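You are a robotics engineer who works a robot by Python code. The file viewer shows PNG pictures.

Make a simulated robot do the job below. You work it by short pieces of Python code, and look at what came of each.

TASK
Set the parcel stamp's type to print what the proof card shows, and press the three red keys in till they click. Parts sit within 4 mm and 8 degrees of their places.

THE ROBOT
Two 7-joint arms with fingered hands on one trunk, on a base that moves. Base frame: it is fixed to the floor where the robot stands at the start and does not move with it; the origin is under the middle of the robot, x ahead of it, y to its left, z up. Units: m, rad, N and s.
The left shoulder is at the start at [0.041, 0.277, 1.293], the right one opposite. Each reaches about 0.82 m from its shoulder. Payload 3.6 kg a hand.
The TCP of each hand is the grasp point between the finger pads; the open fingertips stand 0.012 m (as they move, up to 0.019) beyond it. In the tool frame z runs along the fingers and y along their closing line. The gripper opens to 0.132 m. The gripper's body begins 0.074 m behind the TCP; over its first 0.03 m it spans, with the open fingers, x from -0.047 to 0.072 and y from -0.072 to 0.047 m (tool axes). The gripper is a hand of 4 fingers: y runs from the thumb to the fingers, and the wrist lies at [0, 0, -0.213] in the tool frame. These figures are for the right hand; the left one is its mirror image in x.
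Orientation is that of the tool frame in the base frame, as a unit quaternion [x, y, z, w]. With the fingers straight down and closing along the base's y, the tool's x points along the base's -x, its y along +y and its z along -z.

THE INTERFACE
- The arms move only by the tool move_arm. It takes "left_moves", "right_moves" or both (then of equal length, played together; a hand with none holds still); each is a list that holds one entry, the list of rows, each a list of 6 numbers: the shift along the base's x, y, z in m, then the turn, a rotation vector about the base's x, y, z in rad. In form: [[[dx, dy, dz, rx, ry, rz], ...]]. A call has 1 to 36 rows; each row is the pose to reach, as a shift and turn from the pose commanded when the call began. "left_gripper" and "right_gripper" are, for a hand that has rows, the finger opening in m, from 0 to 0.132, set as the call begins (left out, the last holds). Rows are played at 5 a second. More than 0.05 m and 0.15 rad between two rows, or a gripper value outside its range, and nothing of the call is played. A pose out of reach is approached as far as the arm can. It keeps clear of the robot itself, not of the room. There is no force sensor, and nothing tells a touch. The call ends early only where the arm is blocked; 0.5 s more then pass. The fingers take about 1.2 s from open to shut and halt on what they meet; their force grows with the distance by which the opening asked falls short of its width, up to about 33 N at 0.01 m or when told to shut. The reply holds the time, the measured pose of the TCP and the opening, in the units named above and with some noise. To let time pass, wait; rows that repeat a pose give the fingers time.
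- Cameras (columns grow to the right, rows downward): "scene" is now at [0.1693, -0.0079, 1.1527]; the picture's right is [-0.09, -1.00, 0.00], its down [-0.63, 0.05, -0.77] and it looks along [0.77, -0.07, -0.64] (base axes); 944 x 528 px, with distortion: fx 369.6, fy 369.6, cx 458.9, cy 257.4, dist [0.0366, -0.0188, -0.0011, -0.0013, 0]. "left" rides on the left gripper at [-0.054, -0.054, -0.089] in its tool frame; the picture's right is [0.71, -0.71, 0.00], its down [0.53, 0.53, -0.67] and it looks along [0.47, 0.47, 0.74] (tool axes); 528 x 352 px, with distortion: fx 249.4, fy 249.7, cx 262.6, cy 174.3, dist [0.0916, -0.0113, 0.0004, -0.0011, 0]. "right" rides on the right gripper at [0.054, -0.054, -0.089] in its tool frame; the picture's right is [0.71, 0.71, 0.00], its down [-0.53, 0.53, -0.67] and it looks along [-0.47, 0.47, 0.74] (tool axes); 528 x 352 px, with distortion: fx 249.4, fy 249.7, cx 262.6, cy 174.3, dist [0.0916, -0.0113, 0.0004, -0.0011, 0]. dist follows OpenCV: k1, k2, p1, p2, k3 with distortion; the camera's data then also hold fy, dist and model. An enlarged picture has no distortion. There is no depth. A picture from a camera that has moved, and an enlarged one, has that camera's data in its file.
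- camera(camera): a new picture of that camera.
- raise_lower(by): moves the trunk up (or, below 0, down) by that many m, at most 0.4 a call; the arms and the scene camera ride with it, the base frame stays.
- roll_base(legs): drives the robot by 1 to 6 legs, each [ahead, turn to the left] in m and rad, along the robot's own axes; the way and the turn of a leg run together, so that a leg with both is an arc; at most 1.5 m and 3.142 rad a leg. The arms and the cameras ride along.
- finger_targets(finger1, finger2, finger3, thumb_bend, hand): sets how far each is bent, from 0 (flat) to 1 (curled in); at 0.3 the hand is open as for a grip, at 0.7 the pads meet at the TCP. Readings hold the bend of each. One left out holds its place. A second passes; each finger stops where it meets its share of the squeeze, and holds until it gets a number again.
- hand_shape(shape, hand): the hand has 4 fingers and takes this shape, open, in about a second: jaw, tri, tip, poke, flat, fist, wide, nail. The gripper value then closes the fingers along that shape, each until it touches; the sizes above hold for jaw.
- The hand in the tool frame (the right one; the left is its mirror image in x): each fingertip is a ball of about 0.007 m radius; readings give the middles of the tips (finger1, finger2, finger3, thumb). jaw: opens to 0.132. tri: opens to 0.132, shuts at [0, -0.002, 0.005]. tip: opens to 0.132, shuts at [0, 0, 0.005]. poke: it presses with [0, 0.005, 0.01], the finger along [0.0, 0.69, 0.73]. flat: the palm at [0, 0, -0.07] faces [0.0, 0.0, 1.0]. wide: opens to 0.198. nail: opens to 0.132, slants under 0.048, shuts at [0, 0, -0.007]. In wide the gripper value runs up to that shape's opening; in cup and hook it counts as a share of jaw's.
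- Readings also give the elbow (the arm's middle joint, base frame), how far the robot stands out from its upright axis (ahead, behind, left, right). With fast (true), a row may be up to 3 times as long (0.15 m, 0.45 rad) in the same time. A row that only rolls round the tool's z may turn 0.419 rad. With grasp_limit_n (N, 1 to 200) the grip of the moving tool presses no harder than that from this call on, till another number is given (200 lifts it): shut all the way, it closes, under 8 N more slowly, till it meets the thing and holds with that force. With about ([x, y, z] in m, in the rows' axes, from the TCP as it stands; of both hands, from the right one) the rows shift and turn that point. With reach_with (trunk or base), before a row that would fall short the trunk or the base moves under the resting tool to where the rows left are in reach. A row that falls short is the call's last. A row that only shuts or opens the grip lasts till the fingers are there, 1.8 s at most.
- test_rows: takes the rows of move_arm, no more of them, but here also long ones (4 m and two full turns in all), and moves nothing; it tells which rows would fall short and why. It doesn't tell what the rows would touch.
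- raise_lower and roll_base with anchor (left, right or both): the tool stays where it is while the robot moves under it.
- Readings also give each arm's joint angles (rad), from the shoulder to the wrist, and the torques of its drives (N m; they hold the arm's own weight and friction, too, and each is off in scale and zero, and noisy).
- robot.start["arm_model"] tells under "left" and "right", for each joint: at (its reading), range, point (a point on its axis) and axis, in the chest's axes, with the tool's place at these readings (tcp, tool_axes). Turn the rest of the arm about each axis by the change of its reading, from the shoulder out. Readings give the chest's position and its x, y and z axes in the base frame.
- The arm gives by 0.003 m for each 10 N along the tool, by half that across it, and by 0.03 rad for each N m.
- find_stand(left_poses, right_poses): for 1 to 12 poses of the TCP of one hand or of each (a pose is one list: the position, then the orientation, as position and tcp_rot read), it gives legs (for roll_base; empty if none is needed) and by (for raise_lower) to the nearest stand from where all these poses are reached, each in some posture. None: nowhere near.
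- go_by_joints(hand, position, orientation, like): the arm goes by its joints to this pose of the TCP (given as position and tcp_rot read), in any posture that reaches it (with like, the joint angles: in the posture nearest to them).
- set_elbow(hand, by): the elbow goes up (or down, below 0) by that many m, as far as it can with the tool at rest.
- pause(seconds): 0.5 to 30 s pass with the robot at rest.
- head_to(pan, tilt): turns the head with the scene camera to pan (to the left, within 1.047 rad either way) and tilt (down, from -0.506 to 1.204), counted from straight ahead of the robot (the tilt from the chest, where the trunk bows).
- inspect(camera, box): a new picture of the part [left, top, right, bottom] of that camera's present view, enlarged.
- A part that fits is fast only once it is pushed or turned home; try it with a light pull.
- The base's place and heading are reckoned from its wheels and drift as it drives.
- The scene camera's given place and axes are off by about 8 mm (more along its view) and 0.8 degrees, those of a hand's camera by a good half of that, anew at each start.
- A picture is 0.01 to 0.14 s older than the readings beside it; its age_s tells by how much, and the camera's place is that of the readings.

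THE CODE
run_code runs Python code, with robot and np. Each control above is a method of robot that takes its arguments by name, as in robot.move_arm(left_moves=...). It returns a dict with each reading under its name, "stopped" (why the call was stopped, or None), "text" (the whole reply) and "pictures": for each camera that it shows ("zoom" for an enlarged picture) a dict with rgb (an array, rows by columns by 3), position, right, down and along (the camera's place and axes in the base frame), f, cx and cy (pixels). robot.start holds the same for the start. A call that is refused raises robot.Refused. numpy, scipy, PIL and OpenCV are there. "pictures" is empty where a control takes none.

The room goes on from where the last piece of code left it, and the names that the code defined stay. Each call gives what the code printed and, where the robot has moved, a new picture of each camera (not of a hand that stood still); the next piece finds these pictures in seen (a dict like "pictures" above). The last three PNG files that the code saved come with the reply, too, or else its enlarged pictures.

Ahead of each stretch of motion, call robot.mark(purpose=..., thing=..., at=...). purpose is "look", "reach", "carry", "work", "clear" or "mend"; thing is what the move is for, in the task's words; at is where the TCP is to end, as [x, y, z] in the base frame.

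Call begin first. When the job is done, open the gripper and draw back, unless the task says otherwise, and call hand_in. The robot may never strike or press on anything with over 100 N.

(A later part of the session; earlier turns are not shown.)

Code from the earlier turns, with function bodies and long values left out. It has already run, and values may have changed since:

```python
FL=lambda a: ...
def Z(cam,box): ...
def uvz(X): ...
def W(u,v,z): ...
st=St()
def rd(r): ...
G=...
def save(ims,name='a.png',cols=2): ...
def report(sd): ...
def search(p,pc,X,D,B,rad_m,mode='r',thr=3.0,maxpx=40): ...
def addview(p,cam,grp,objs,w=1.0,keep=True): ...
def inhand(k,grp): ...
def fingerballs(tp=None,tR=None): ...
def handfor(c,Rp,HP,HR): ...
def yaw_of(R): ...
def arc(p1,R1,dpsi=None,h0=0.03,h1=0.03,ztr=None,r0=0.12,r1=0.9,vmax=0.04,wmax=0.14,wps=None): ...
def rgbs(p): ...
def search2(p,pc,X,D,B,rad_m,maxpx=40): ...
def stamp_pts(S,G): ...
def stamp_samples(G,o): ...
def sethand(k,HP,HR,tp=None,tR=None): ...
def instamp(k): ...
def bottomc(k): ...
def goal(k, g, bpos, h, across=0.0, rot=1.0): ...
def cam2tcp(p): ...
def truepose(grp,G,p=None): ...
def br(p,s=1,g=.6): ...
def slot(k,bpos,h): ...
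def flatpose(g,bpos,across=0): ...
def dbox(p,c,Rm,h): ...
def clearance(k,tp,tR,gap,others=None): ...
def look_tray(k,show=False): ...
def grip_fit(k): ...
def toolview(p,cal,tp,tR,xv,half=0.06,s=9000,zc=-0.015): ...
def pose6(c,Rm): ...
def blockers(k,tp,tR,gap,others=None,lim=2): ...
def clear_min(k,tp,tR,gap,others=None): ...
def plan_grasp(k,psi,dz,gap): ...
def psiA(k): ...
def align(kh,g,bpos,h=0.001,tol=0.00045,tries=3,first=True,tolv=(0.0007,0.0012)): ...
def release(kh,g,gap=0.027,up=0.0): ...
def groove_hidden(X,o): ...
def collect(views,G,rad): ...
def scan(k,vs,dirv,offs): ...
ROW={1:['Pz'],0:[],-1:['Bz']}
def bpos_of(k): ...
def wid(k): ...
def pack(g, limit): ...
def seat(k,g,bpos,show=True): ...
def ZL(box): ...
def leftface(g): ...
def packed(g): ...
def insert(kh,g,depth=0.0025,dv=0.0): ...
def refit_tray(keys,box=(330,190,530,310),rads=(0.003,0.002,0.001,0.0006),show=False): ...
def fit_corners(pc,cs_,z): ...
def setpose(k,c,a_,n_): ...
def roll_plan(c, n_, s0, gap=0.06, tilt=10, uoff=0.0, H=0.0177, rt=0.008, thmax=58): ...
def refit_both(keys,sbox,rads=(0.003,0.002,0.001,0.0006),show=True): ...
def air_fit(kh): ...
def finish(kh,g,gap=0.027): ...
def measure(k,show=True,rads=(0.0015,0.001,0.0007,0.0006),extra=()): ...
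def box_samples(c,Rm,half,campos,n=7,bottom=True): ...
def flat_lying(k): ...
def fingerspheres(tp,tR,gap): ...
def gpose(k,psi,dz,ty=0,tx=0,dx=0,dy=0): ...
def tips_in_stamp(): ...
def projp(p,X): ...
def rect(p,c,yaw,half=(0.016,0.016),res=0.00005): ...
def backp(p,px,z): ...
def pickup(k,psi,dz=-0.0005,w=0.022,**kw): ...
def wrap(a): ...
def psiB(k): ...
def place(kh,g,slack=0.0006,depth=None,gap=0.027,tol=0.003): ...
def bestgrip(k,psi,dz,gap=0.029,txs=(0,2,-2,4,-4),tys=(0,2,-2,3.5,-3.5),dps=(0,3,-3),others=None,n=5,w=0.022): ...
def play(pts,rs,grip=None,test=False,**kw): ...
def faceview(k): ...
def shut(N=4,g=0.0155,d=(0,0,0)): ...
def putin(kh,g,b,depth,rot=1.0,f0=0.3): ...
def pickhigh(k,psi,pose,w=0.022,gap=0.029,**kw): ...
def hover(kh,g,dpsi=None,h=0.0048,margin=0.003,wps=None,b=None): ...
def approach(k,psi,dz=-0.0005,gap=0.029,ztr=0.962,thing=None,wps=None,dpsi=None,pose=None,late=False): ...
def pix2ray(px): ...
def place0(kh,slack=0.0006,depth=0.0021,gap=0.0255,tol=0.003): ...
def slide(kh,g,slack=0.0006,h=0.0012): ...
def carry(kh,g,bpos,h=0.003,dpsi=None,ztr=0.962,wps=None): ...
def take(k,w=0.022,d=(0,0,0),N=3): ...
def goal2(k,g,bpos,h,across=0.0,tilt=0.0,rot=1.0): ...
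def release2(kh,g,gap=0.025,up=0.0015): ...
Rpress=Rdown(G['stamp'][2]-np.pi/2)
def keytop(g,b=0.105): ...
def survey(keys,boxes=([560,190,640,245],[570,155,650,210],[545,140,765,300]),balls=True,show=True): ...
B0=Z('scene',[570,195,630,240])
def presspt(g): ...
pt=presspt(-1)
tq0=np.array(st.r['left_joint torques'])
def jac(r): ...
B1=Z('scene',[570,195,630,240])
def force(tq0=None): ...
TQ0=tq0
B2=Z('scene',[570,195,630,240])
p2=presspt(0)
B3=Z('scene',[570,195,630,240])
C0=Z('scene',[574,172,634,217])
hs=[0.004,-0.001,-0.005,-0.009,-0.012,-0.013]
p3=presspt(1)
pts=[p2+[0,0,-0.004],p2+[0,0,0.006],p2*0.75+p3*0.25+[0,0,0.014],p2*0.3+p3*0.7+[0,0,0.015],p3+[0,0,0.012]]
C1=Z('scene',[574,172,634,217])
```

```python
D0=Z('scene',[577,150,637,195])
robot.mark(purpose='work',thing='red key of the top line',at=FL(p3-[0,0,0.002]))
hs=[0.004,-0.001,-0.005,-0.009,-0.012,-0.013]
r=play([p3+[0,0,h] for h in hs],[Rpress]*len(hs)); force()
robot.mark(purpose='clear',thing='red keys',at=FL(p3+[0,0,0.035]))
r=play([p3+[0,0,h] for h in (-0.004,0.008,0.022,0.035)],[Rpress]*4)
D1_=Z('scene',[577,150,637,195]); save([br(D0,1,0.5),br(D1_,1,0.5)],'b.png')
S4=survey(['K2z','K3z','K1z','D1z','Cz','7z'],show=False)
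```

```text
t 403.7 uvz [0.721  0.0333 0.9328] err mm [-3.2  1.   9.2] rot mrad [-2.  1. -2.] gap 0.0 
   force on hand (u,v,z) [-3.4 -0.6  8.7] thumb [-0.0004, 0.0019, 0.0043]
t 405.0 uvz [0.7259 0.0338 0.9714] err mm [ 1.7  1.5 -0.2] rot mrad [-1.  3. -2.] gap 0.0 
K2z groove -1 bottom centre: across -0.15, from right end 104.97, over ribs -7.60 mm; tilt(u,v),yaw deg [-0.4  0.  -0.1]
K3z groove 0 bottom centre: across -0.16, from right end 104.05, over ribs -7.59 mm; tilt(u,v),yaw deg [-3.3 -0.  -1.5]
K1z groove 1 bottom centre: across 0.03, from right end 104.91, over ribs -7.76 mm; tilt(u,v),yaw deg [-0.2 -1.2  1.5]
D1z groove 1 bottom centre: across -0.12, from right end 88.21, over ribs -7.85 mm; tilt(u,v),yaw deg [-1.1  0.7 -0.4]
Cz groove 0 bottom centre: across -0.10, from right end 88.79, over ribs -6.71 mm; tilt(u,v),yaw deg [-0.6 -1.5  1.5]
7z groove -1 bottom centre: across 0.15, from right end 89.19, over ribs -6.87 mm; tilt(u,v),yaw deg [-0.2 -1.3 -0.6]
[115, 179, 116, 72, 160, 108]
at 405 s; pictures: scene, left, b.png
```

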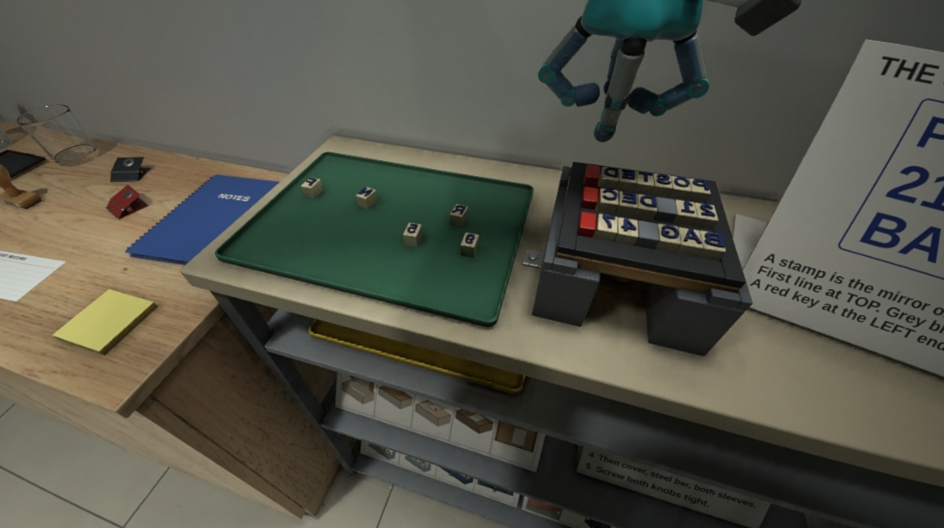

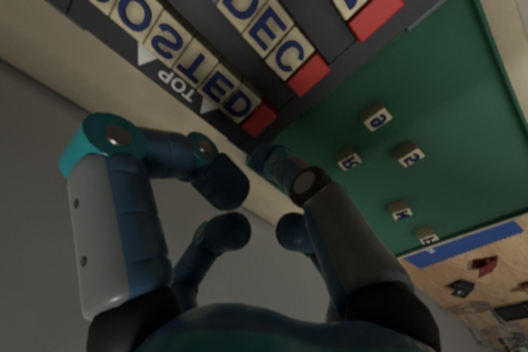

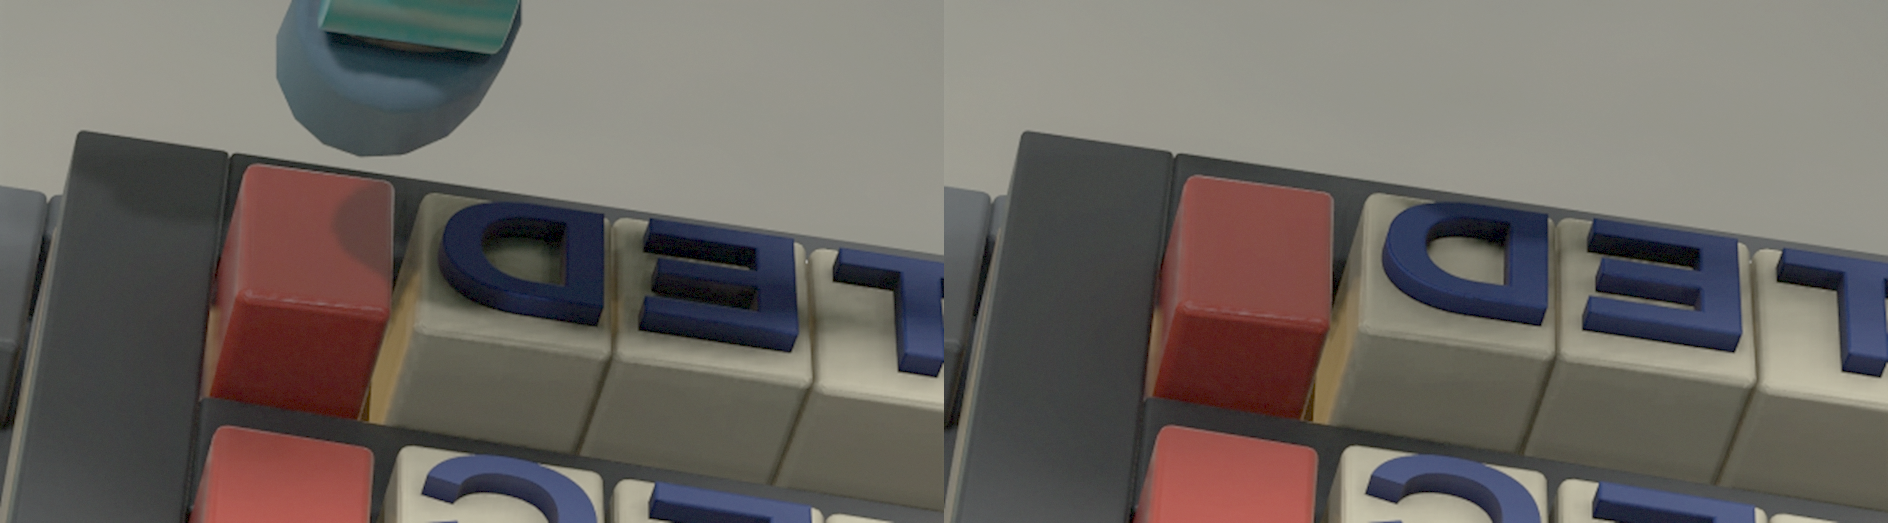

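```python
p=Z('scene',[545,140,765,290]); x=G['stamp']
c=backp(p,(470,225),0.925)
im=br({'rgb':rect(p,c,x[2],half=(0.075,0.085),res=0.0003)})
save([br(p,1,0.55),im[:,::-1].copy()],'a.png')
res=survey([k for g in (1,0,-1) for k in ROW[g] if k[0]!='K'],boxes=([575,155,655,250],[620,160,700,255],[665,165,745,262]),balls=False,show=False)
refit_tray(['F','N','R','5','9'][:3],box=(280,160,500,290)); refit_tray(['5','9'],box=(280,160,500,290))
t=Z('scene',[200,130,560,340]); save([br(t,1,0.6)],'b.png')
```

```text
Pz groove 1 bottom centre: across 0.41, from right end 8.43, over ribs -7.16 mm; tilt(u,v),yaw deg [-0.5 -1.7 -0.2]
Oz groove 1 bottom centre: across 0.24, from right end 24.31, over ribs -7.25 mm; tilt(u,v),yaw deg [-0.3 -1.4  0. ]
Sz groove 1 bottom centre: across 0.05, from right end 40.28, over ribs -7.41 mm; tilt(u,v),yaw deg [-0.3 -0.2  0. ]
Tz groove 1 bottom centre: across -0.13, from right end 56.16, over ribs -7.76 mm; tilt(u,v),yaw deg [-0.4  0.4 -0.1]
E1z groove 1 bottom centre: across 0.02, from right end 72.41, over ribs -7.39 mm; tilt(u,v),yaw deg [-0.3 -0.2  0.3]
D1z groove 1 bottom centre: across -0.30, from right end 88.14, over ribs -7.76 mm; tilt(u,v),yaw deg [-1.3  0.6 -0.1]
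2z groove 0 bottom centre: across 0.33, from right end 8.16, over ribs -7.15 mm; tilt(u,v),yaw deg [-0.3 -1.7  0.3]
1z groove 0 bottom centre: across 0.19, from right end 24.33, over ribs -7.04 mm; tilt(u,v),yaw deg [ 0.1 -1.7  1.2]
g1z groove 0 bottom centre: across 0.26, from right end 40.08, over ribs -7.17 mm; tilt(u,v),yaw deg [-0.3 -1.7 -0.1]
D2z groove 0 bottom centre: across 0.32, from right end 56.61, over ribs -7.18 mm; tilt(u,v),yaw deg [-0.1 -1.8  0.3]
E2z groove 0 bottom centre: across 0.12, from right end 72.18, over ribs -7.04 mm; tilt(u,v),yaw deg [ 0.2 -1.4  1.1]
Cz groove 0 bottom centre: across 0.00, from right end 88.78, over ribs -6.81 mm; tilt(u,v),yaw deg [-0.5 -1.6  1.2]
Bz groove -1 bottom centre: across 0.74, from right end 8.94, over ribs -7.12 mm; tilt(u,v),yaw deg [-0.3 -1.7 -0.1]
Az groove -1 bottom centre: across 0.37, from right end 24.51, over ribs -7.10 mm; tilt(u,v),yaw deg [-0.4 -1.7 -0.1]
Gz groove -1 bottom centre: across 0.42, from right end 40.73, over ribs -6.94 mm; tilt(u,v),yaw deg [-0.7 -1.7 -0.5]
g2z groove -1 bottom centre: across 0.29, from right end 56.70, over ribs -7.14 mm; tilt(u,v),yaw deg [-0.1 -1.7  0.4]
4z groove -1 bottom centre: across 0.36, from right end 72.90, over ribs -7.27 mm; tilt(u,v),yaw deg [-0.2 -1.8 -0.4]
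7z groove -1 bottom centre: across 0.12, from right end 89.30, over ribs -6.77 mm; tilt(u,v),yaw deg [ 0.2 -1.7 -0.5]
[62, 96, 108, 108, 108, 84, 85, 132, 132, 87, 87, 116, 51, 71, 115, 97, 135, 114]
n 205 median |r| 0.38 inl 0.94
F [0.7297 0.3831 0.835 ] -1.1 [0. 0. 1.]
N [0.7293 0.3014 0.835 ] -11.0 [0. 0. 1.]
R [0.7273 0.1739 0.835 ] -5.2 [0. 0. 1.]
n 127 median |r| 0.34 inl 0.98
5 [0.6779 0.2164 0.835 ] 3.4 [0. 0. 1.]
9 [0.6792 0.147  0.835 ] 1.1 [0. 0. 1.]
at 405 s; pictures: a.png, b.png
```

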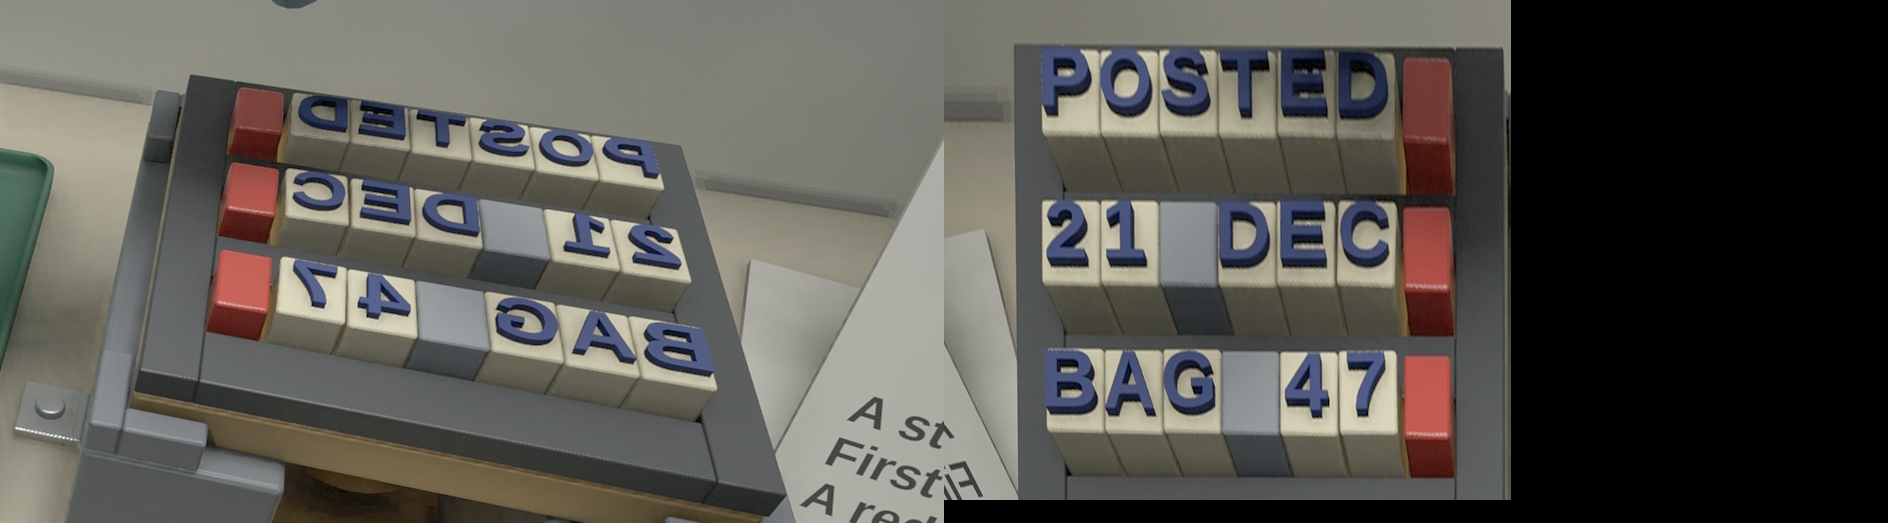

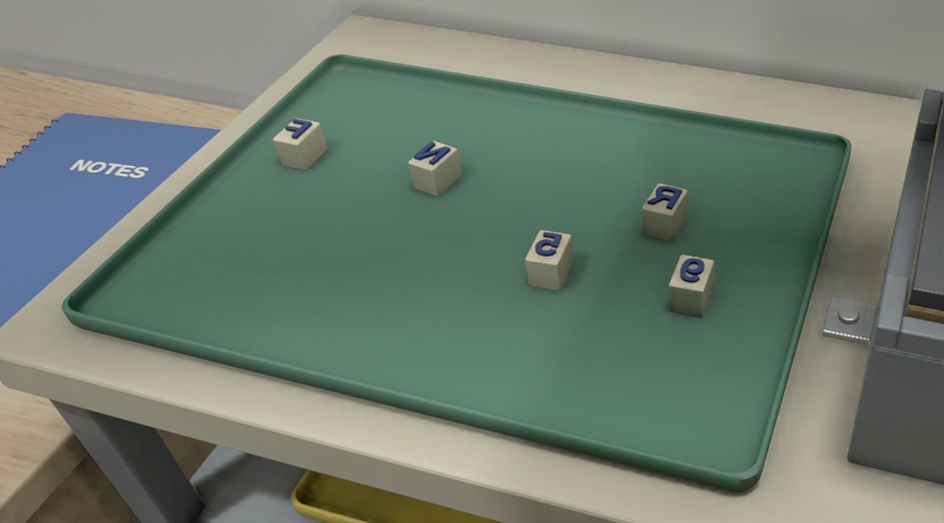

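```python
pe=W(0.68,0.17,1.05); robot.mark(purpose='clear',thing='parcel stamp',at=FL(pe))
p0=st.cp.copy(); s=np.linspace(0,1,7)[1:]
pts=[p0+(pe-p0)*[1,1,0]*(t*t*(3-2*t))+np.array([0,0,(pe-p0)[2]*np.sin(t*np.pi/2)]) for t in s]
t=play(pts,[st.cR]*len(pts),test=True)['text']; print(t[:120])
assert t.startswith('every row')
r=play(pts,[st.cR]*len(pts))
r=robot.hand_shape(shape='jaw',hand='left'); rd(r); print(r['left_finger_gap'],r['left_shape'])
S5=survey(['K2z','K3z','K1z'],balls=False,show=False)
save([br(Z('scene',[545,140,765,290]),1,0.55)],'a.png')
```

```text
every row is in reach
left fingertips at the last pose, as now bent (base frame): [[0.682, -0.138, 1.077], [0.707, -0.12
t 406.8 uvz [0.6804 0.1697 1.05  ] err mm [ 0.4 -0.3  0. ] rot mrad [-1.  3. -0.] gap 0.0 
0.1309 jaw
K2z groove -1 bottom centre: across -0.14, from right end 104.97, over ribs -7.67 mm; tilt(u,v),yaw deg [-0.4  0.  -0.1]
K3z groove 0 bottom centre: across -0.34, from right end 104.91, over ribs -7.55 mm; tilt(u,v),yaw deg [-0.6 -0.   0. ]
K1z groove 1 bottom centre: across 0.04, from right end 104.75, over ribs -7.83 mm; tilt(u,v),yaw deg [-0.8 -0.2  1. ]
[114, 158, 116]
at 408 s; pictures: scene, left, a.png
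```

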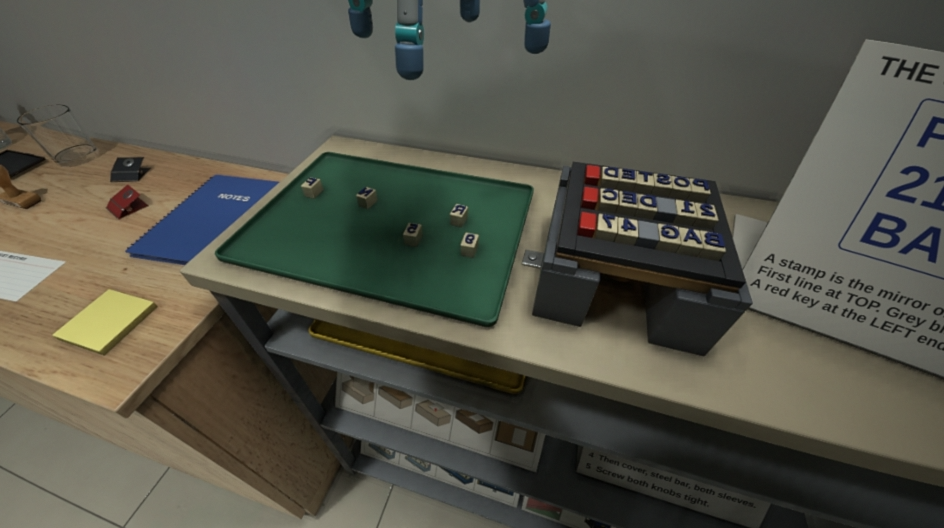

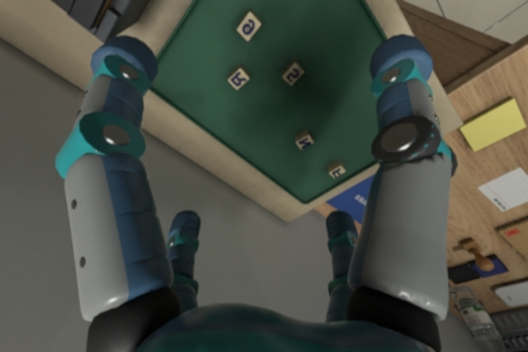

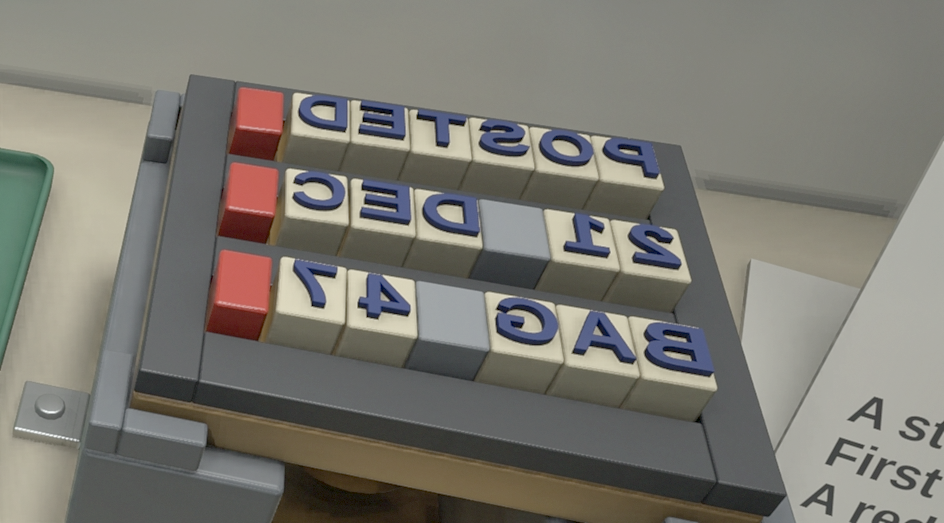

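Request:
hand_in()

```text
Handed in.
```

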